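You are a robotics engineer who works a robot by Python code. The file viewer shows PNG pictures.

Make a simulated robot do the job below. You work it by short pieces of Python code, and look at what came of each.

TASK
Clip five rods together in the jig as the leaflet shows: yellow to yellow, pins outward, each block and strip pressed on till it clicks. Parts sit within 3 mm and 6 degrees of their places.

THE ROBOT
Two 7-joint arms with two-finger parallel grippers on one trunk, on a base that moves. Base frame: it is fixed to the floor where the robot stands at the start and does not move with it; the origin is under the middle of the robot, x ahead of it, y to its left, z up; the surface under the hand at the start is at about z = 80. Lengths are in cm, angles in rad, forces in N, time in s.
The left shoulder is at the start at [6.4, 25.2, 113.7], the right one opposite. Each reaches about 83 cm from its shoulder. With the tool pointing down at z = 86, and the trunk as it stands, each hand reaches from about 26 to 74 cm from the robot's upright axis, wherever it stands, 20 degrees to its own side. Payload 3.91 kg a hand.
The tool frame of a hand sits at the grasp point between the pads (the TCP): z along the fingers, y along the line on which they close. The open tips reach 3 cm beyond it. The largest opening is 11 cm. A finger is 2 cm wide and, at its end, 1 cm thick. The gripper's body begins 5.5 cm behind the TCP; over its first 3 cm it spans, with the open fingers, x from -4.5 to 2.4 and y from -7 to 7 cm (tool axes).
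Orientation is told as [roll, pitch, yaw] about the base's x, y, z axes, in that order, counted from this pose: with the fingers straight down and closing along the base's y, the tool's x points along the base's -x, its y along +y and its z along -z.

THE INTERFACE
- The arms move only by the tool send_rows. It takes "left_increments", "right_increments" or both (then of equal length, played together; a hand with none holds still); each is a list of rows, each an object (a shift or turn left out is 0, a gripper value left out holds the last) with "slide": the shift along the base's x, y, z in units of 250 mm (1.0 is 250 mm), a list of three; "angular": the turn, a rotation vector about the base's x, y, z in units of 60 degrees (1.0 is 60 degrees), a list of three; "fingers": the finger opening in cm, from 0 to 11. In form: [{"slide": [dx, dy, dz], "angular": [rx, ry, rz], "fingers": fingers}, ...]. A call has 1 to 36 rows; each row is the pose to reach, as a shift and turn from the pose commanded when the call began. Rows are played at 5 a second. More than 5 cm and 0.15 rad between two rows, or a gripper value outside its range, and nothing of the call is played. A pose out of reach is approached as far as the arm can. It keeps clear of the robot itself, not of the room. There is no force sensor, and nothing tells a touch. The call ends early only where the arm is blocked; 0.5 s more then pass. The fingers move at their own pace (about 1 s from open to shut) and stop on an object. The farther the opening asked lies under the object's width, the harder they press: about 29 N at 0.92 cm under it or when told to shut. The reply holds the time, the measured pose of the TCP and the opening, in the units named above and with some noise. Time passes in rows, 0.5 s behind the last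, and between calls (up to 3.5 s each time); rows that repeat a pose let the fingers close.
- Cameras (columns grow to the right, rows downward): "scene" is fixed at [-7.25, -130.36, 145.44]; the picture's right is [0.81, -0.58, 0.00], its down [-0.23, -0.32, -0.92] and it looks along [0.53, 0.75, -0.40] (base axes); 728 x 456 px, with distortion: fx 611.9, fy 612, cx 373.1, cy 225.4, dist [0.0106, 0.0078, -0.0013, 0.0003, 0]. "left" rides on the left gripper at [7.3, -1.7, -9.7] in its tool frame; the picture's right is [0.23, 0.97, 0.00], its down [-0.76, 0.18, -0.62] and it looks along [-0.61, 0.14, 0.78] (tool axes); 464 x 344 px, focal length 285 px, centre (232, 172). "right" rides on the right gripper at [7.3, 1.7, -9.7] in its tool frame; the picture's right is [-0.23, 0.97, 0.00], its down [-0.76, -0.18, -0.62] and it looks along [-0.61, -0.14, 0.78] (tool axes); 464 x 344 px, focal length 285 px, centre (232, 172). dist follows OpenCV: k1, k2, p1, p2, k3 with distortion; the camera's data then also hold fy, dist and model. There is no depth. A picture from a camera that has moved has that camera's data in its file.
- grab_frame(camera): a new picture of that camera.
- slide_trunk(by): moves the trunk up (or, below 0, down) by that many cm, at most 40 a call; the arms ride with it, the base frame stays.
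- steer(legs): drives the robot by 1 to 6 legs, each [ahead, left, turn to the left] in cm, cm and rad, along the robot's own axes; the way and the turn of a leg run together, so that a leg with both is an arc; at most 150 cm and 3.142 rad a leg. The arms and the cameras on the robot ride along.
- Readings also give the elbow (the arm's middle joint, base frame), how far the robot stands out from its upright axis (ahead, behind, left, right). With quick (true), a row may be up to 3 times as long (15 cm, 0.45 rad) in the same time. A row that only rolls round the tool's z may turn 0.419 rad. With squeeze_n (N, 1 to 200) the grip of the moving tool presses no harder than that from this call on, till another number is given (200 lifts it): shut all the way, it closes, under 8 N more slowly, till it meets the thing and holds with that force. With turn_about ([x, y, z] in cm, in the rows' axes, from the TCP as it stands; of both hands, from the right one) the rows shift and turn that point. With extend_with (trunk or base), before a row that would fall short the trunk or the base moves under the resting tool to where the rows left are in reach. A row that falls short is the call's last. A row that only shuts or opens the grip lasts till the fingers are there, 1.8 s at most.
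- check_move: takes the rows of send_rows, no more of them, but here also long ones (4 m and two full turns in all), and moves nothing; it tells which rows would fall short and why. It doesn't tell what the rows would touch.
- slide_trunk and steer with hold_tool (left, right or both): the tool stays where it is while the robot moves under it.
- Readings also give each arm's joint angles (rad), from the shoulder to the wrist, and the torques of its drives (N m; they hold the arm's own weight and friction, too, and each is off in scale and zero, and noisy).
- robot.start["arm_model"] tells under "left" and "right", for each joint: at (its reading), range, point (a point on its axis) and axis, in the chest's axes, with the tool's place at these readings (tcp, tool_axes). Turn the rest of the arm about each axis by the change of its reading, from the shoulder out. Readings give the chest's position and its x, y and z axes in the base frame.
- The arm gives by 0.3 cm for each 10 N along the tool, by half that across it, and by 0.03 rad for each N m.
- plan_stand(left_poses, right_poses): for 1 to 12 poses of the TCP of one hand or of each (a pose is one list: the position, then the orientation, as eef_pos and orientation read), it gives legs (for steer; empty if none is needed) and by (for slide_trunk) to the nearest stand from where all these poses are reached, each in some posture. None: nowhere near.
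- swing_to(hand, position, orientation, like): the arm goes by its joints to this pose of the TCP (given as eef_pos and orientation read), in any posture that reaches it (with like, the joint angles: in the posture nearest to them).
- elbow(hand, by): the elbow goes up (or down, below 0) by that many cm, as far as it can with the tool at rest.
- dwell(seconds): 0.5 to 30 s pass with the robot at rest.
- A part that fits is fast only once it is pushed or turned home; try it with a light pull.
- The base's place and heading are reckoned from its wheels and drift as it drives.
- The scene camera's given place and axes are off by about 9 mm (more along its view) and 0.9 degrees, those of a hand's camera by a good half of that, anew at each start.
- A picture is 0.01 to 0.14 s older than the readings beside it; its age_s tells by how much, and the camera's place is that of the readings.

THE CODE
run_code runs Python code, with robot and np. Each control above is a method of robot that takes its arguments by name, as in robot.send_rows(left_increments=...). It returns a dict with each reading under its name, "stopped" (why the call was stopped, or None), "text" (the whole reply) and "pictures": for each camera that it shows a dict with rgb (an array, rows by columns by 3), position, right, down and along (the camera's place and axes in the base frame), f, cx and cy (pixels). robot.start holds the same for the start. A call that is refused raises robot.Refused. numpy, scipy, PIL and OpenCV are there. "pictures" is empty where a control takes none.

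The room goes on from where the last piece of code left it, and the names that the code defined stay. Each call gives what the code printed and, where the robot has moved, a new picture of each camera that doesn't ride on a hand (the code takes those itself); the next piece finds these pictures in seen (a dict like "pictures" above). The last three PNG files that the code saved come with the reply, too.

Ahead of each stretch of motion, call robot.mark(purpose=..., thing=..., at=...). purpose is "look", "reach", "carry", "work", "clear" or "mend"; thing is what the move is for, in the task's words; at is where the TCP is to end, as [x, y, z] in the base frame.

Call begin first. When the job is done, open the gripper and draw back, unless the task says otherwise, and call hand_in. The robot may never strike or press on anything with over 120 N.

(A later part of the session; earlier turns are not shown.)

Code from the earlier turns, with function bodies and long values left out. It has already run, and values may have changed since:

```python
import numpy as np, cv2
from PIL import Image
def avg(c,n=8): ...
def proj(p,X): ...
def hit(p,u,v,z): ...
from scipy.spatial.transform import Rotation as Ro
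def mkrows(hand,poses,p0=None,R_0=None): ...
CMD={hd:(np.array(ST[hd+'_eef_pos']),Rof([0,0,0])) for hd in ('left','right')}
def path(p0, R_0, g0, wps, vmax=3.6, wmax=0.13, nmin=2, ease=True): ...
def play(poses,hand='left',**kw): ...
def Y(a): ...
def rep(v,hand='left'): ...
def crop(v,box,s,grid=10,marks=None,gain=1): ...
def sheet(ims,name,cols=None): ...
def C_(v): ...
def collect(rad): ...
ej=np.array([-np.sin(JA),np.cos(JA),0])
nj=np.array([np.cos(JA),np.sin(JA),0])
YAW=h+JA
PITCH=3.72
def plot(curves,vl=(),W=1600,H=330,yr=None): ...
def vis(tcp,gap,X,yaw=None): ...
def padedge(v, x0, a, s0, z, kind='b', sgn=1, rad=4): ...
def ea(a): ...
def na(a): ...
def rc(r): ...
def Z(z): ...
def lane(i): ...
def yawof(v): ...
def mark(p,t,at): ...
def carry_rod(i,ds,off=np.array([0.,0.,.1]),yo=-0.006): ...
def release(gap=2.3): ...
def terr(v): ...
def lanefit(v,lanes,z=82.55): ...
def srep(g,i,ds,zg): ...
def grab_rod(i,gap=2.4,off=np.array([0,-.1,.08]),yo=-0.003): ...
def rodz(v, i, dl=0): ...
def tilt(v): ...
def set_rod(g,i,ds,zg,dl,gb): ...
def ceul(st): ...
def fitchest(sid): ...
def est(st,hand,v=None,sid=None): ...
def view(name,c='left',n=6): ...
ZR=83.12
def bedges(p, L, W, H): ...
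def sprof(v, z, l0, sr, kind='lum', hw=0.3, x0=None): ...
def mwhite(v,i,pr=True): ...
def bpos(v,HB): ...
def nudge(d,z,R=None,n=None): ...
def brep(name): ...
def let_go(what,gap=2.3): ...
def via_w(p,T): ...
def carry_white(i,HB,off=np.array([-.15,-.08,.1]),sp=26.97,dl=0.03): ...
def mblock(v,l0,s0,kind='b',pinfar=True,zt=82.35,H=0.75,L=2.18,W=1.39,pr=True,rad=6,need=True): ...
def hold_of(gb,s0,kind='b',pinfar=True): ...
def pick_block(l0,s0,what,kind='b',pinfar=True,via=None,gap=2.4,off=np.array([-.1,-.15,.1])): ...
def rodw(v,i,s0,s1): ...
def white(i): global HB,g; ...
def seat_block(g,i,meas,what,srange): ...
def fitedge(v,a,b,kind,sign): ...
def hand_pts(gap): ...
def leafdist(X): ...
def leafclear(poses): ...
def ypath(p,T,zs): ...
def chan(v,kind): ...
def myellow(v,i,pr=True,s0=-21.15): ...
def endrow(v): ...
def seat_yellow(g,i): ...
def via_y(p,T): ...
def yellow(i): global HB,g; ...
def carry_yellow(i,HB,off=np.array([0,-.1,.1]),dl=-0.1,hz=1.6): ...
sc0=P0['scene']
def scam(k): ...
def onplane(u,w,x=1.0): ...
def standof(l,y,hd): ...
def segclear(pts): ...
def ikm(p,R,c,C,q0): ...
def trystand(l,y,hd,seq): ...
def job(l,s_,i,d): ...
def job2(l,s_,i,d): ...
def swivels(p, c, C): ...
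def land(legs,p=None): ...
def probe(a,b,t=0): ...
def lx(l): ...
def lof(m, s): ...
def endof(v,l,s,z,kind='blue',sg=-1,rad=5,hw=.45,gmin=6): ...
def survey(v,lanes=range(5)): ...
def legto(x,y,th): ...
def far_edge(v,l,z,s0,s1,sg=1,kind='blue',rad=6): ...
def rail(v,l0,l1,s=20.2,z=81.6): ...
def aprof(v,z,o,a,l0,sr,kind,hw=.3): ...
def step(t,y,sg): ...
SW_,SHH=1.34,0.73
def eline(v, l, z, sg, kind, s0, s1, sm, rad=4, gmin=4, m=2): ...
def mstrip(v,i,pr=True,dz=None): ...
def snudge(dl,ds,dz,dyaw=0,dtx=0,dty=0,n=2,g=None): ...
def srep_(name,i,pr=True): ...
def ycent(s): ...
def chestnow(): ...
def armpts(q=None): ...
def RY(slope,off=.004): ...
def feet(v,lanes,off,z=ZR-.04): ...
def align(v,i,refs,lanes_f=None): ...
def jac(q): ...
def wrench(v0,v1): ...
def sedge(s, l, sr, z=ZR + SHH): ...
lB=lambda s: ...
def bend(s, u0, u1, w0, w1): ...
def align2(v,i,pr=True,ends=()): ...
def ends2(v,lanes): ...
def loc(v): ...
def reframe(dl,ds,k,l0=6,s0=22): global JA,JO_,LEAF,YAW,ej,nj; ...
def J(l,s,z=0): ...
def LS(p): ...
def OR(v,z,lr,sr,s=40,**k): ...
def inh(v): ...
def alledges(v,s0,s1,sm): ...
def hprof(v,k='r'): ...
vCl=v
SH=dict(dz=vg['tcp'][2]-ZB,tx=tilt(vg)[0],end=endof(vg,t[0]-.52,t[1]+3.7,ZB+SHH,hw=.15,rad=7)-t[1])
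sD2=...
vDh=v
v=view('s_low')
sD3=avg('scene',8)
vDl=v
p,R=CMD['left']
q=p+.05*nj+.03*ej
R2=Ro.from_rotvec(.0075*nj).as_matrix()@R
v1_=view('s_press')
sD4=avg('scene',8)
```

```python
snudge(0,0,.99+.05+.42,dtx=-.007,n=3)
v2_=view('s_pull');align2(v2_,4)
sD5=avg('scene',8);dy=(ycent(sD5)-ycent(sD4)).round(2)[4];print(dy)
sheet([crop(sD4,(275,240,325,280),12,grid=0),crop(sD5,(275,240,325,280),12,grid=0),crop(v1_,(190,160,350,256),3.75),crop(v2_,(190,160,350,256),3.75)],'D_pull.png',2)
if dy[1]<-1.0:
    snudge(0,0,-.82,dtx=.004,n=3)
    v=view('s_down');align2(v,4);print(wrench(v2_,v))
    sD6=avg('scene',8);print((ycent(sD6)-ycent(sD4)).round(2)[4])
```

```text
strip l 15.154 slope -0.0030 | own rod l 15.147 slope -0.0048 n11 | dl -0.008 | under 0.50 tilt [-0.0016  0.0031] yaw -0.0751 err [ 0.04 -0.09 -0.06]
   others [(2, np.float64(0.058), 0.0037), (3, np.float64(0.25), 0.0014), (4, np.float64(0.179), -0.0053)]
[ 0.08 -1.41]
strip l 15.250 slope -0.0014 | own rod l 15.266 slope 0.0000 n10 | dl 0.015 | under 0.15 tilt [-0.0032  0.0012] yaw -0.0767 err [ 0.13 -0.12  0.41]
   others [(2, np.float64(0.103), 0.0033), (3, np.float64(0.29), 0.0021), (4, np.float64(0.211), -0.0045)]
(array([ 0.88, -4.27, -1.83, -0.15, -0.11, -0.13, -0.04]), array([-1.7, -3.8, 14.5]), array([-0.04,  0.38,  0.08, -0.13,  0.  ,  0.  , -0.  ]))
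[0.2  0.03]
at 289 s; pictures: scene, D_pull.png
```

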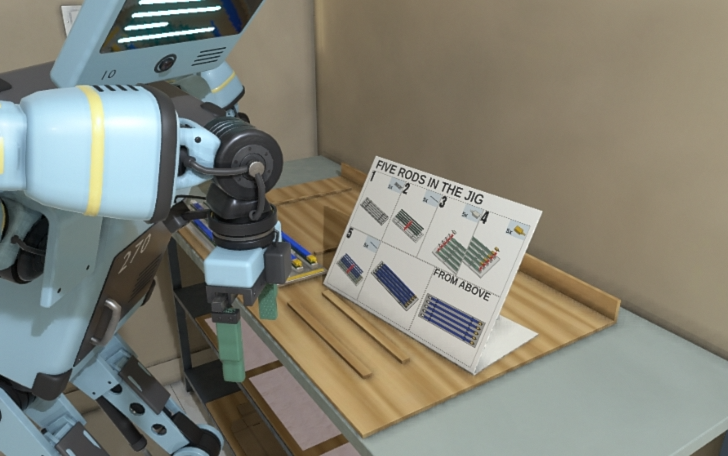

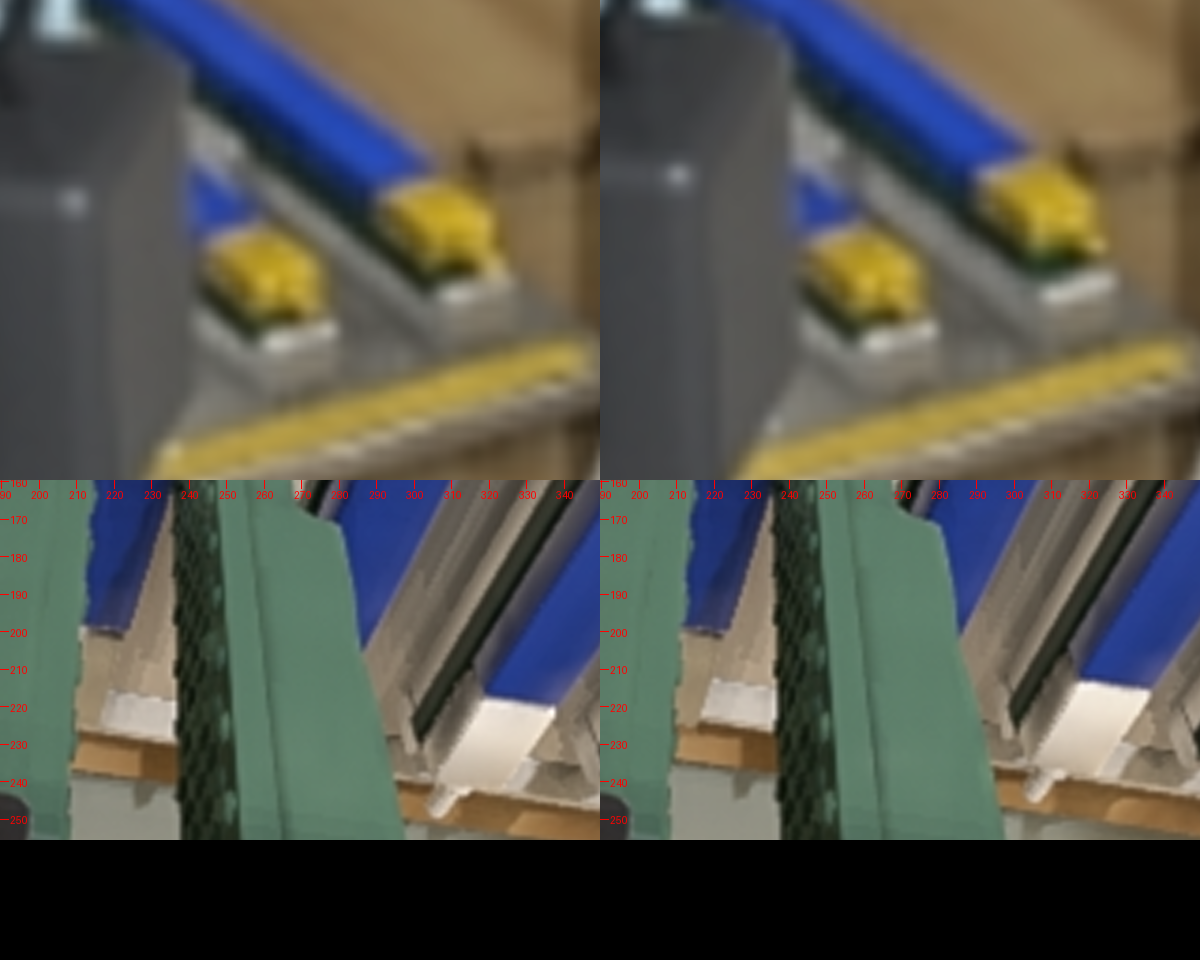

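```python
DONE={0,1,2,3,4};p,R=CMD['left'];Rb=Y(YAW+.003)
tg=J(10,7,103)
ps=path(p+Z(.35),R,2.3,[(p+Z(2.8),R,2.3),(p+Z(8)-3*ej-nj,Rb,6),(tg,Rb,11)]);t_=robot.check_move(left_increments=mkrows('left',ps))['text'];print(t_[:300])
if t_.startswith('every row'):
    mark('clear','blue strip',tg);play([(p+Z(.35),R,2.3)]);play(ps)
    vF=view('final');rep(vF)
    sF=avg('scene',8);print((ycent(sF)-ycent(sD4)).round(2).tolist()[3:])
    Image.fromarray(vF['rgb']).resize((1392,1032),Image.LANCZOS).save('final1.png')
    OR(vF,ZR+.07+SHH,(-3,19),(0,32),42).save('final2.png')
```

```text
left hand would fall short: row 4, 5, 6, 7, 8, 9 (row 4: joint 2 at its end (1 is at the shoulder); short by 2.5 cm and 0.0 rad; another posture of the arm reaches the last pose; with extend_with the robot looks for a place from which the rows are in reach)
at 289 s; pictures: scene
```

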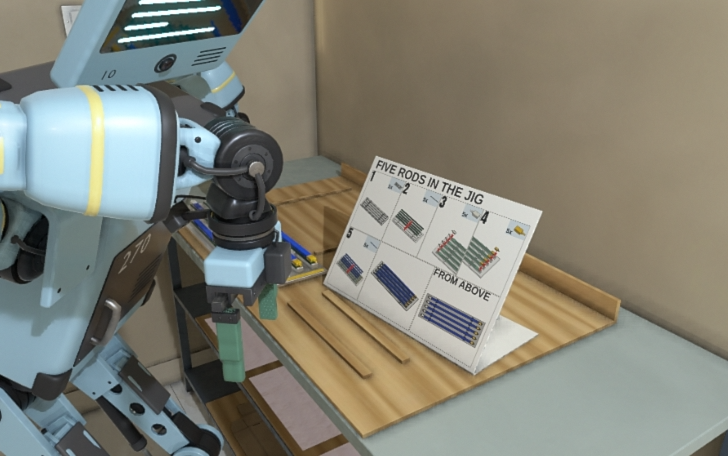

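```python
cands={}
for l,s,z,dyaw in ((20,5,102,0),(23,3,103,.4),(24,0,104,.8),(22,2,106,1.3),(26,4,103,.3),(18,10,100,0)):
    tg=J(l,s,z);Rt=Y(YAW+dyaw)
    ps=path(p+Z(.35),R,2.3,[(p+Z(2.8),R,2.3),(p+Z(7)-3*ej+2*nj,Y(YAW+dyaw*.15),5),(tg,Rt,11)])
    t_=robot.check_move(left_increments=mkrows('left',ps))['text'];cands[(l,s,z,dyaw)]=ps
    w=dict(v);w['tcp']=tg;w['R']=Rt;w['name']='x'
    print((l,s,z,dyaw),len(ps),t_[:70],'leaf %.0f'%leafclear(ps),proj(C_(w),np.array([J(a,b,84) for a in (0,15) for b in (-23,29)])).round(0).tolist())
```

```text
(20, 5, 102, 0) 9 every row is in reach leaf 22 [[849.0, -517.0], [321.0, 241.0], [558.0, -753.0], [225.0, 227.0]]
(23, 3, 103, 0.4) 10 every row is in reach leaf 21 [[662.0, -51.0], [249.0, 261.0], [600.0, -243.0], [171.0, 227.0]]
(24, 0, 104, 0.8) 11 every row is in reach leaf 20 [[504.0, 125.0], [158.0, 259.0], [505.0, -3.0], [92.0, 208.0]]
(22, 2, 106, 1.3) 13 every row is in reach leaf 23 [[403.0, 190.0], [59.0, 201.0], [447.0, 95.0], [7.0, 112.0]]
(26, 4, 103, 0.3) 10 every row is in reach leaf 21 [[728.0, -98.0], [287.0, 261.0], [646.0, -287.0], [209.0, 233.0]]
(18, 10, 100, 0) 8 every row is in reach leaf 28 [[1256.0, -1126.0], [326.0, 229.0], [850.0, -1893.0], [218.0, 212.0]]
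at 289 s; pictures: scene
```

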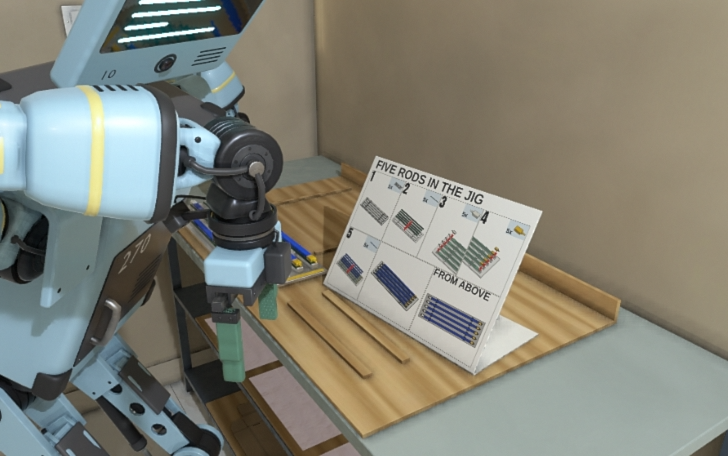

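```python
tg=J(22,3,108);Rt=Y(YAW+1.3)
ps=path(p+Z(.35),R,2.3,[(p+Z(2.8),R,2.3),(p+Z(7)-3*ej+2*nj,Y(YAW+.18),3.5),(tg,Rt,5.5)]);t_=robot.check_move(left_increments=mkrows('left',ps))['text'];print(t_[:200],leafclear(ps))
if t_.startswith('every row'):
    mark('clear','blue strip',tg);play([(p+Z(.35),R,2.3)]);play(ps)
    vF=view('final',n=10);rep(vF)
    sF=avg('scene',8);print((ycent(sF)-ycent(sD4)).round(2).tolist()[3:])
    Image.fromarray(vF['rgb']).resize((1392,1032),Image.LANCZOS).save('final1.png')
    sheet([OR(vF,ZR+.07+SHH,(-3,19),(17,32),48),OR(vF,ZR+.07+SHH,(-3,19),(-26,-11),48)],'final2.png')
```

```text
every row is in reach 24.3199868652867
final tcp [ 64.91   0.86 108.03] [-0.0003 -0.0031  2.7897] err [-0.21  0.    0.03] [ 0.0013  0.0028 -0.0026] read-cam [0.1  0.03 0.03] gap 5.46 t 292.9 
   q [1.201, 2.484, -0.894, 2.129, -0.984, 1.312, 0.236] tau [-0.98, 10.74, 6.29, -3.91, -0.11, 0.01, -0.05] elb [39.0, 15.33, 133.46] chest [14.29, -27.38, 114.56]
[[0.01, 0.0], [0.24, 0.02]]
at 293 s; pictures: scene, final1.png, final2.png
```

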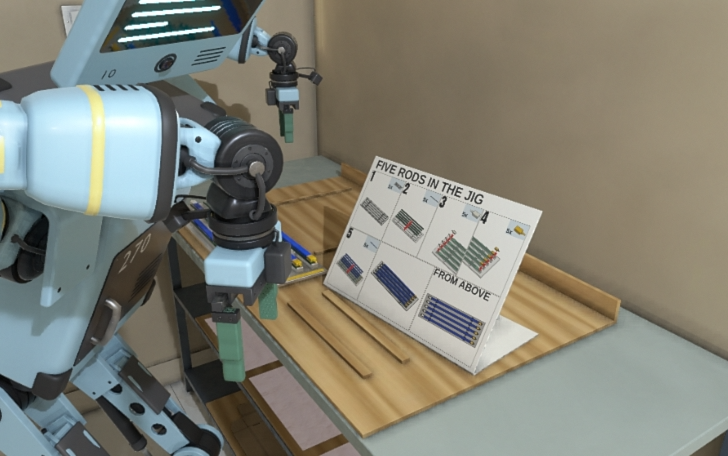

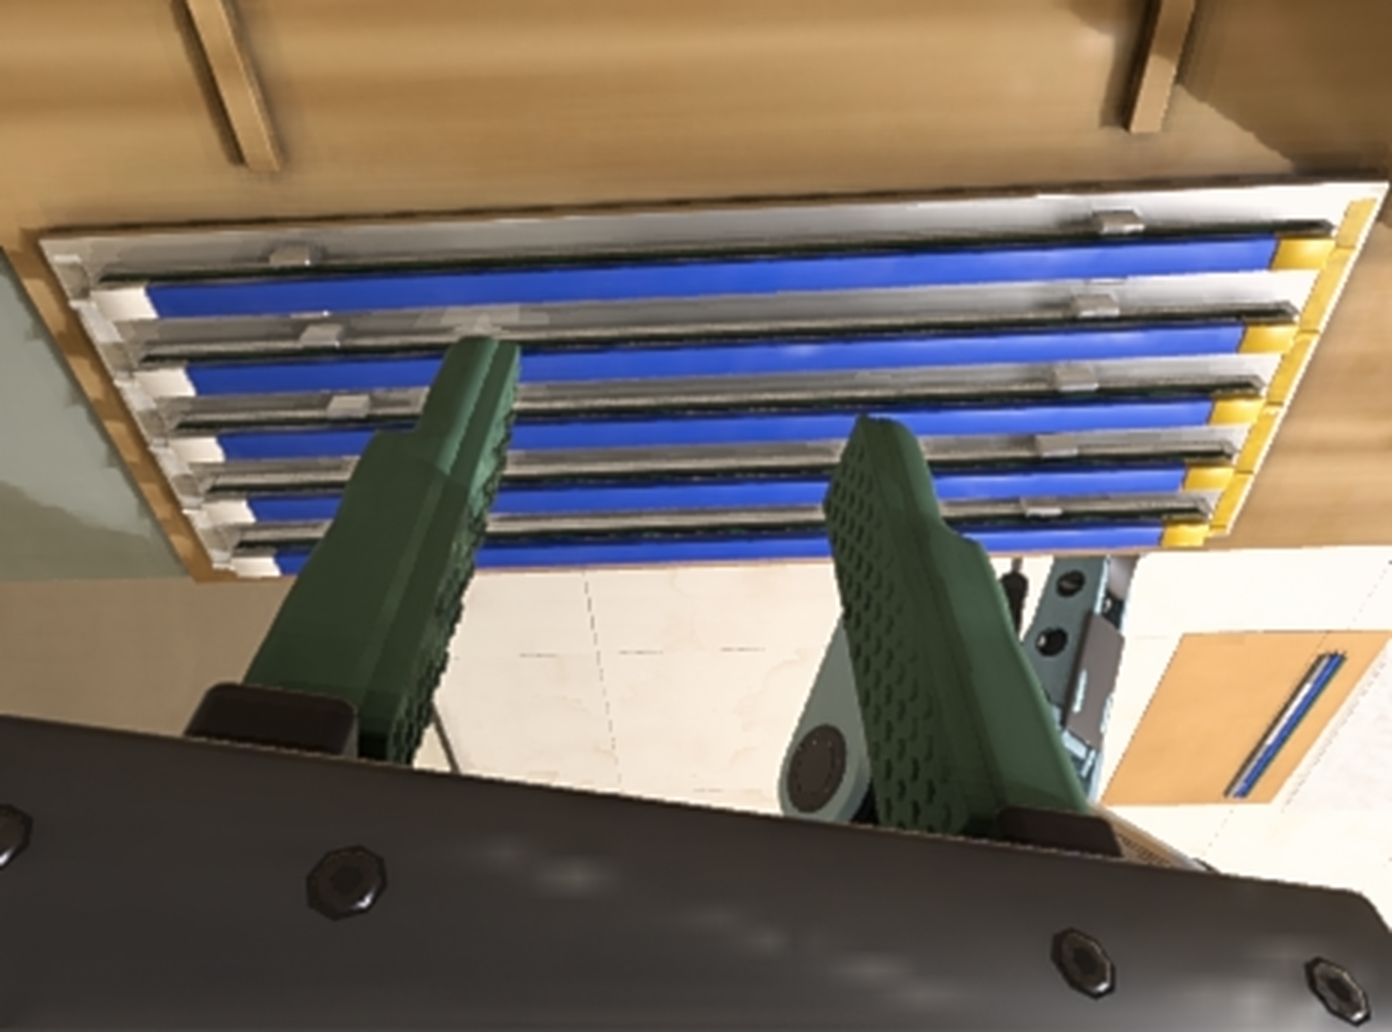

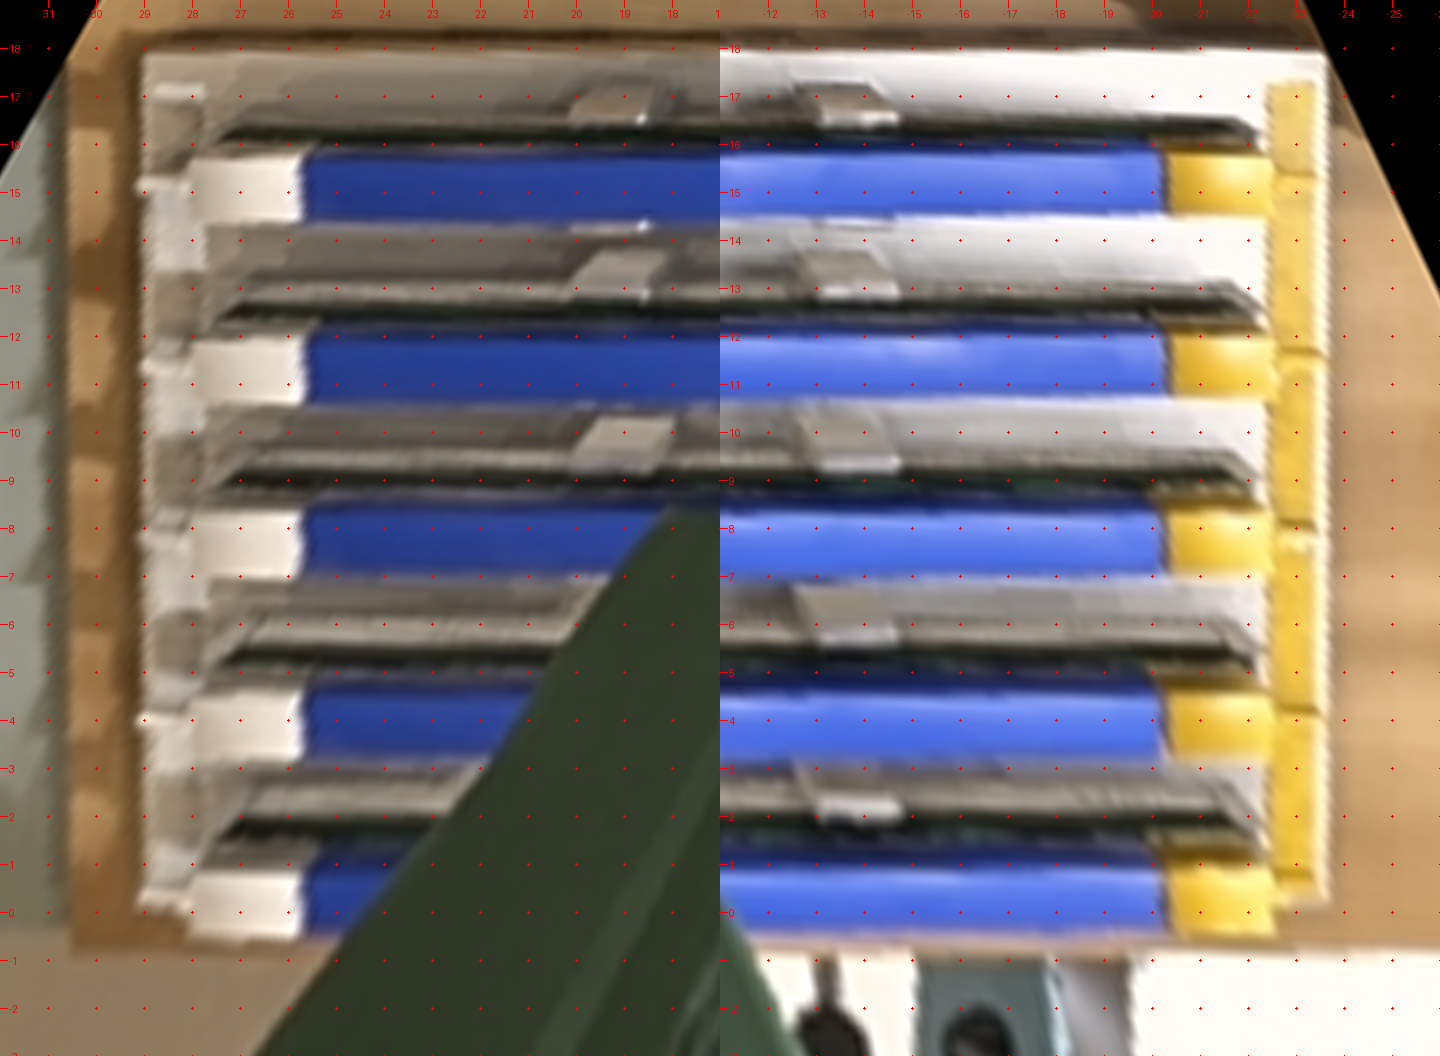

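```python
c=C_(vF)
for z in (0,20,45,75): print(z,[hit(c,u,w,z).round(0).tolist() for u,w in ((446,218),(412,265),(395,211),(368,268),(424,267))])
for j in range(5):
    print('lane',j+1,'ends',round(float(endof(vF,j*PITCH+.2,25.7,ZR+.07+SHH,'nr',-1,hw=.4)),2),round(float(endof(vF,j*PITCH+.3,-20.2,ZR+.07+SHH,'nr',1,hw=.4)),2),
      'side',np.round([eline(vF,j*PITCH-.45,ZR+.07+SHH,-1,'blue',-19,25,s,rad=4)[0]+.67-j*PITCH for s in (-20,25)],2))
vr=avg('right',6)
sheet([crop(vF,(345,180,464,300),7,grid=10),Image.fromarray(vr['rgb']).resize((928,688),Image.LANCZOS)],'final3.png')
Image.fromarray(sc0['rgb']).resize((1456,912),Image.LANCZOS).save('final4.png')
```

```text
0 [[-75.0, -115.0, 0.0], [-126.0, -109.0, 0.0], [-65.0, -83.0, 0.0], [-126.0, -78.0, 0.0], [-129.0, -118.0, 0.0]]
20 [[-50.0, -96.0, 20.0], [-92.0, -90.0, 20.0], [-41.0, -69.0, 20.0], [-92.0, -64.0, 20.0], [-95.0, -98.0, 20.0]]
45 [[-18.0, -71.0, 45.0], [-49.0, -67.0, 45.0], [-12.0, -51.0, 45.0], [-49.0, -48.0, 45.0], [-52.0, -73.0, 45.0]]
75 [[20.0, -42.0, 75.0], [1.0, -39.0, 75.0], [23.0, -30.0, 75.0], [1.0, -28.0, 75.0], [0.0, -43.0, 75.0]]
lane 1 ends nan -20.4 side [0.27 0.27]
lane 2 ends 25.71 -20.38 side [0.12 0.1 ]
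lane 3 ends 25.72 -20.38 side [0.17 0.25]
lane 4 ends 25.66 -20.45 side [0.24 0.07]
lane 5 ends 25.73 -20.38 side [0.32 0.12]
at 293 s; pictures: final3.png, final4.png
```

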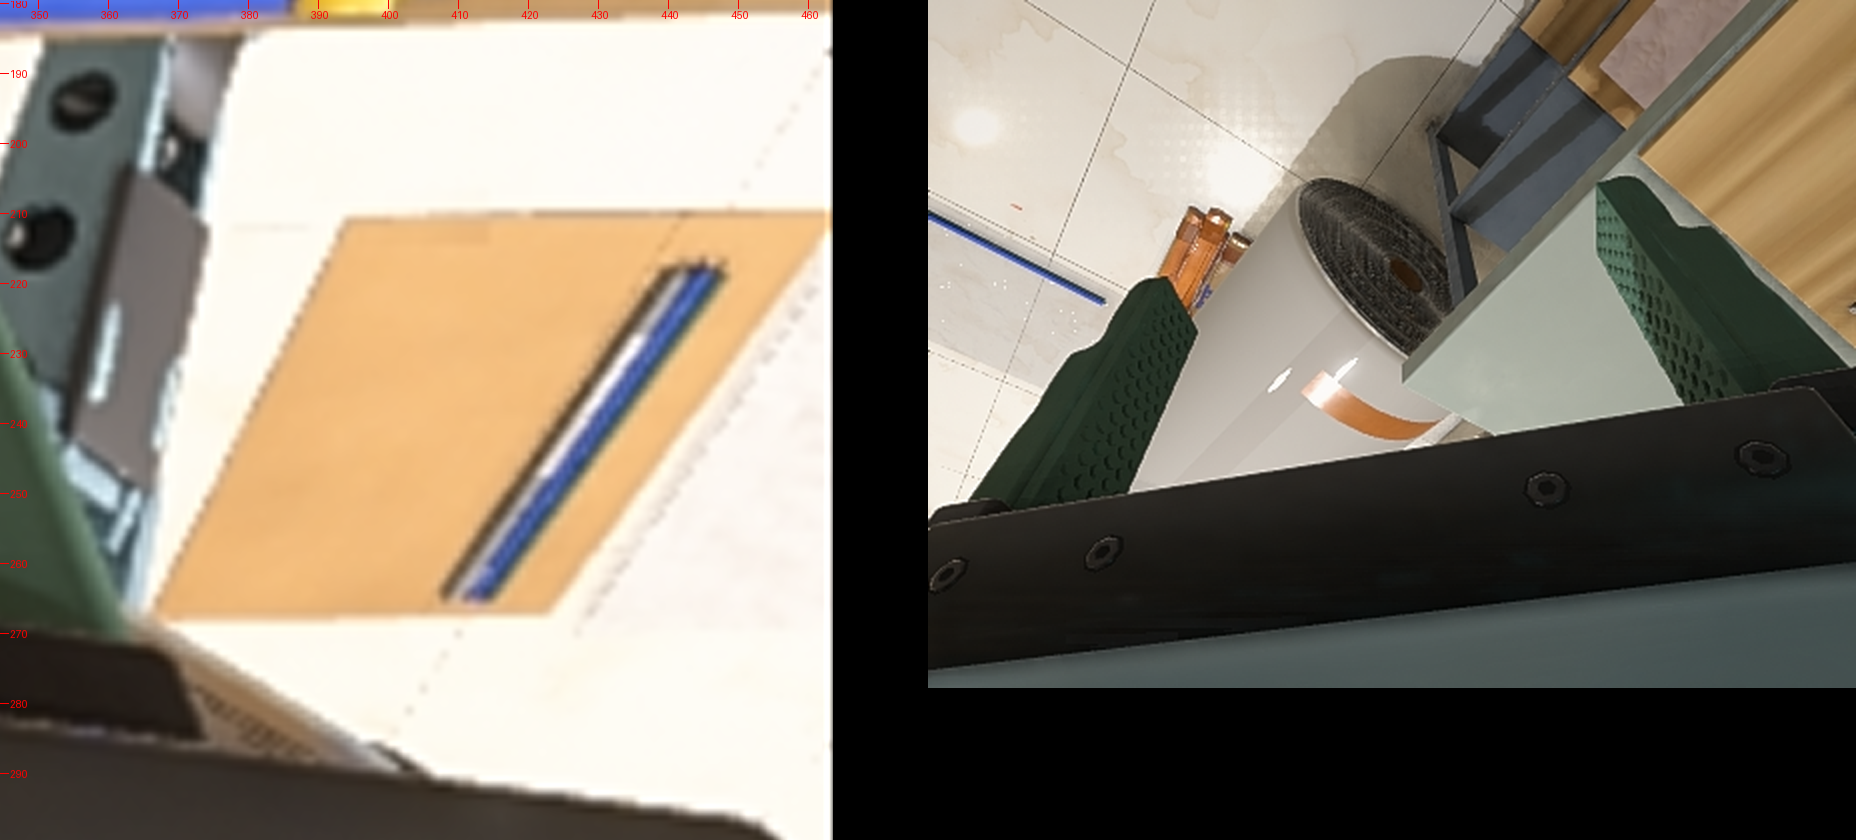

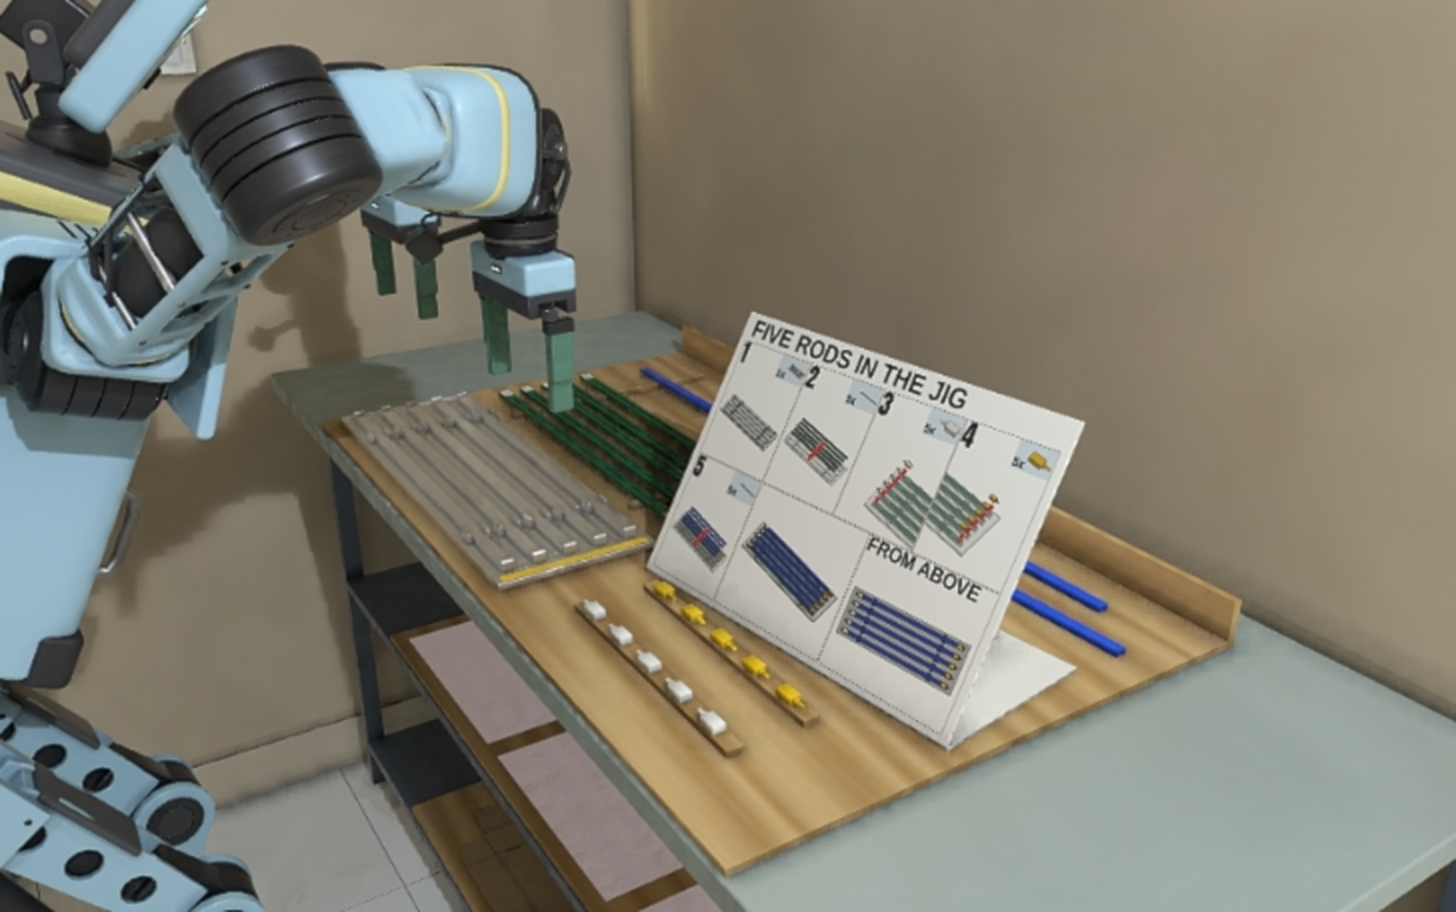

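Request:
hand_in()

```text
Handed in.
```

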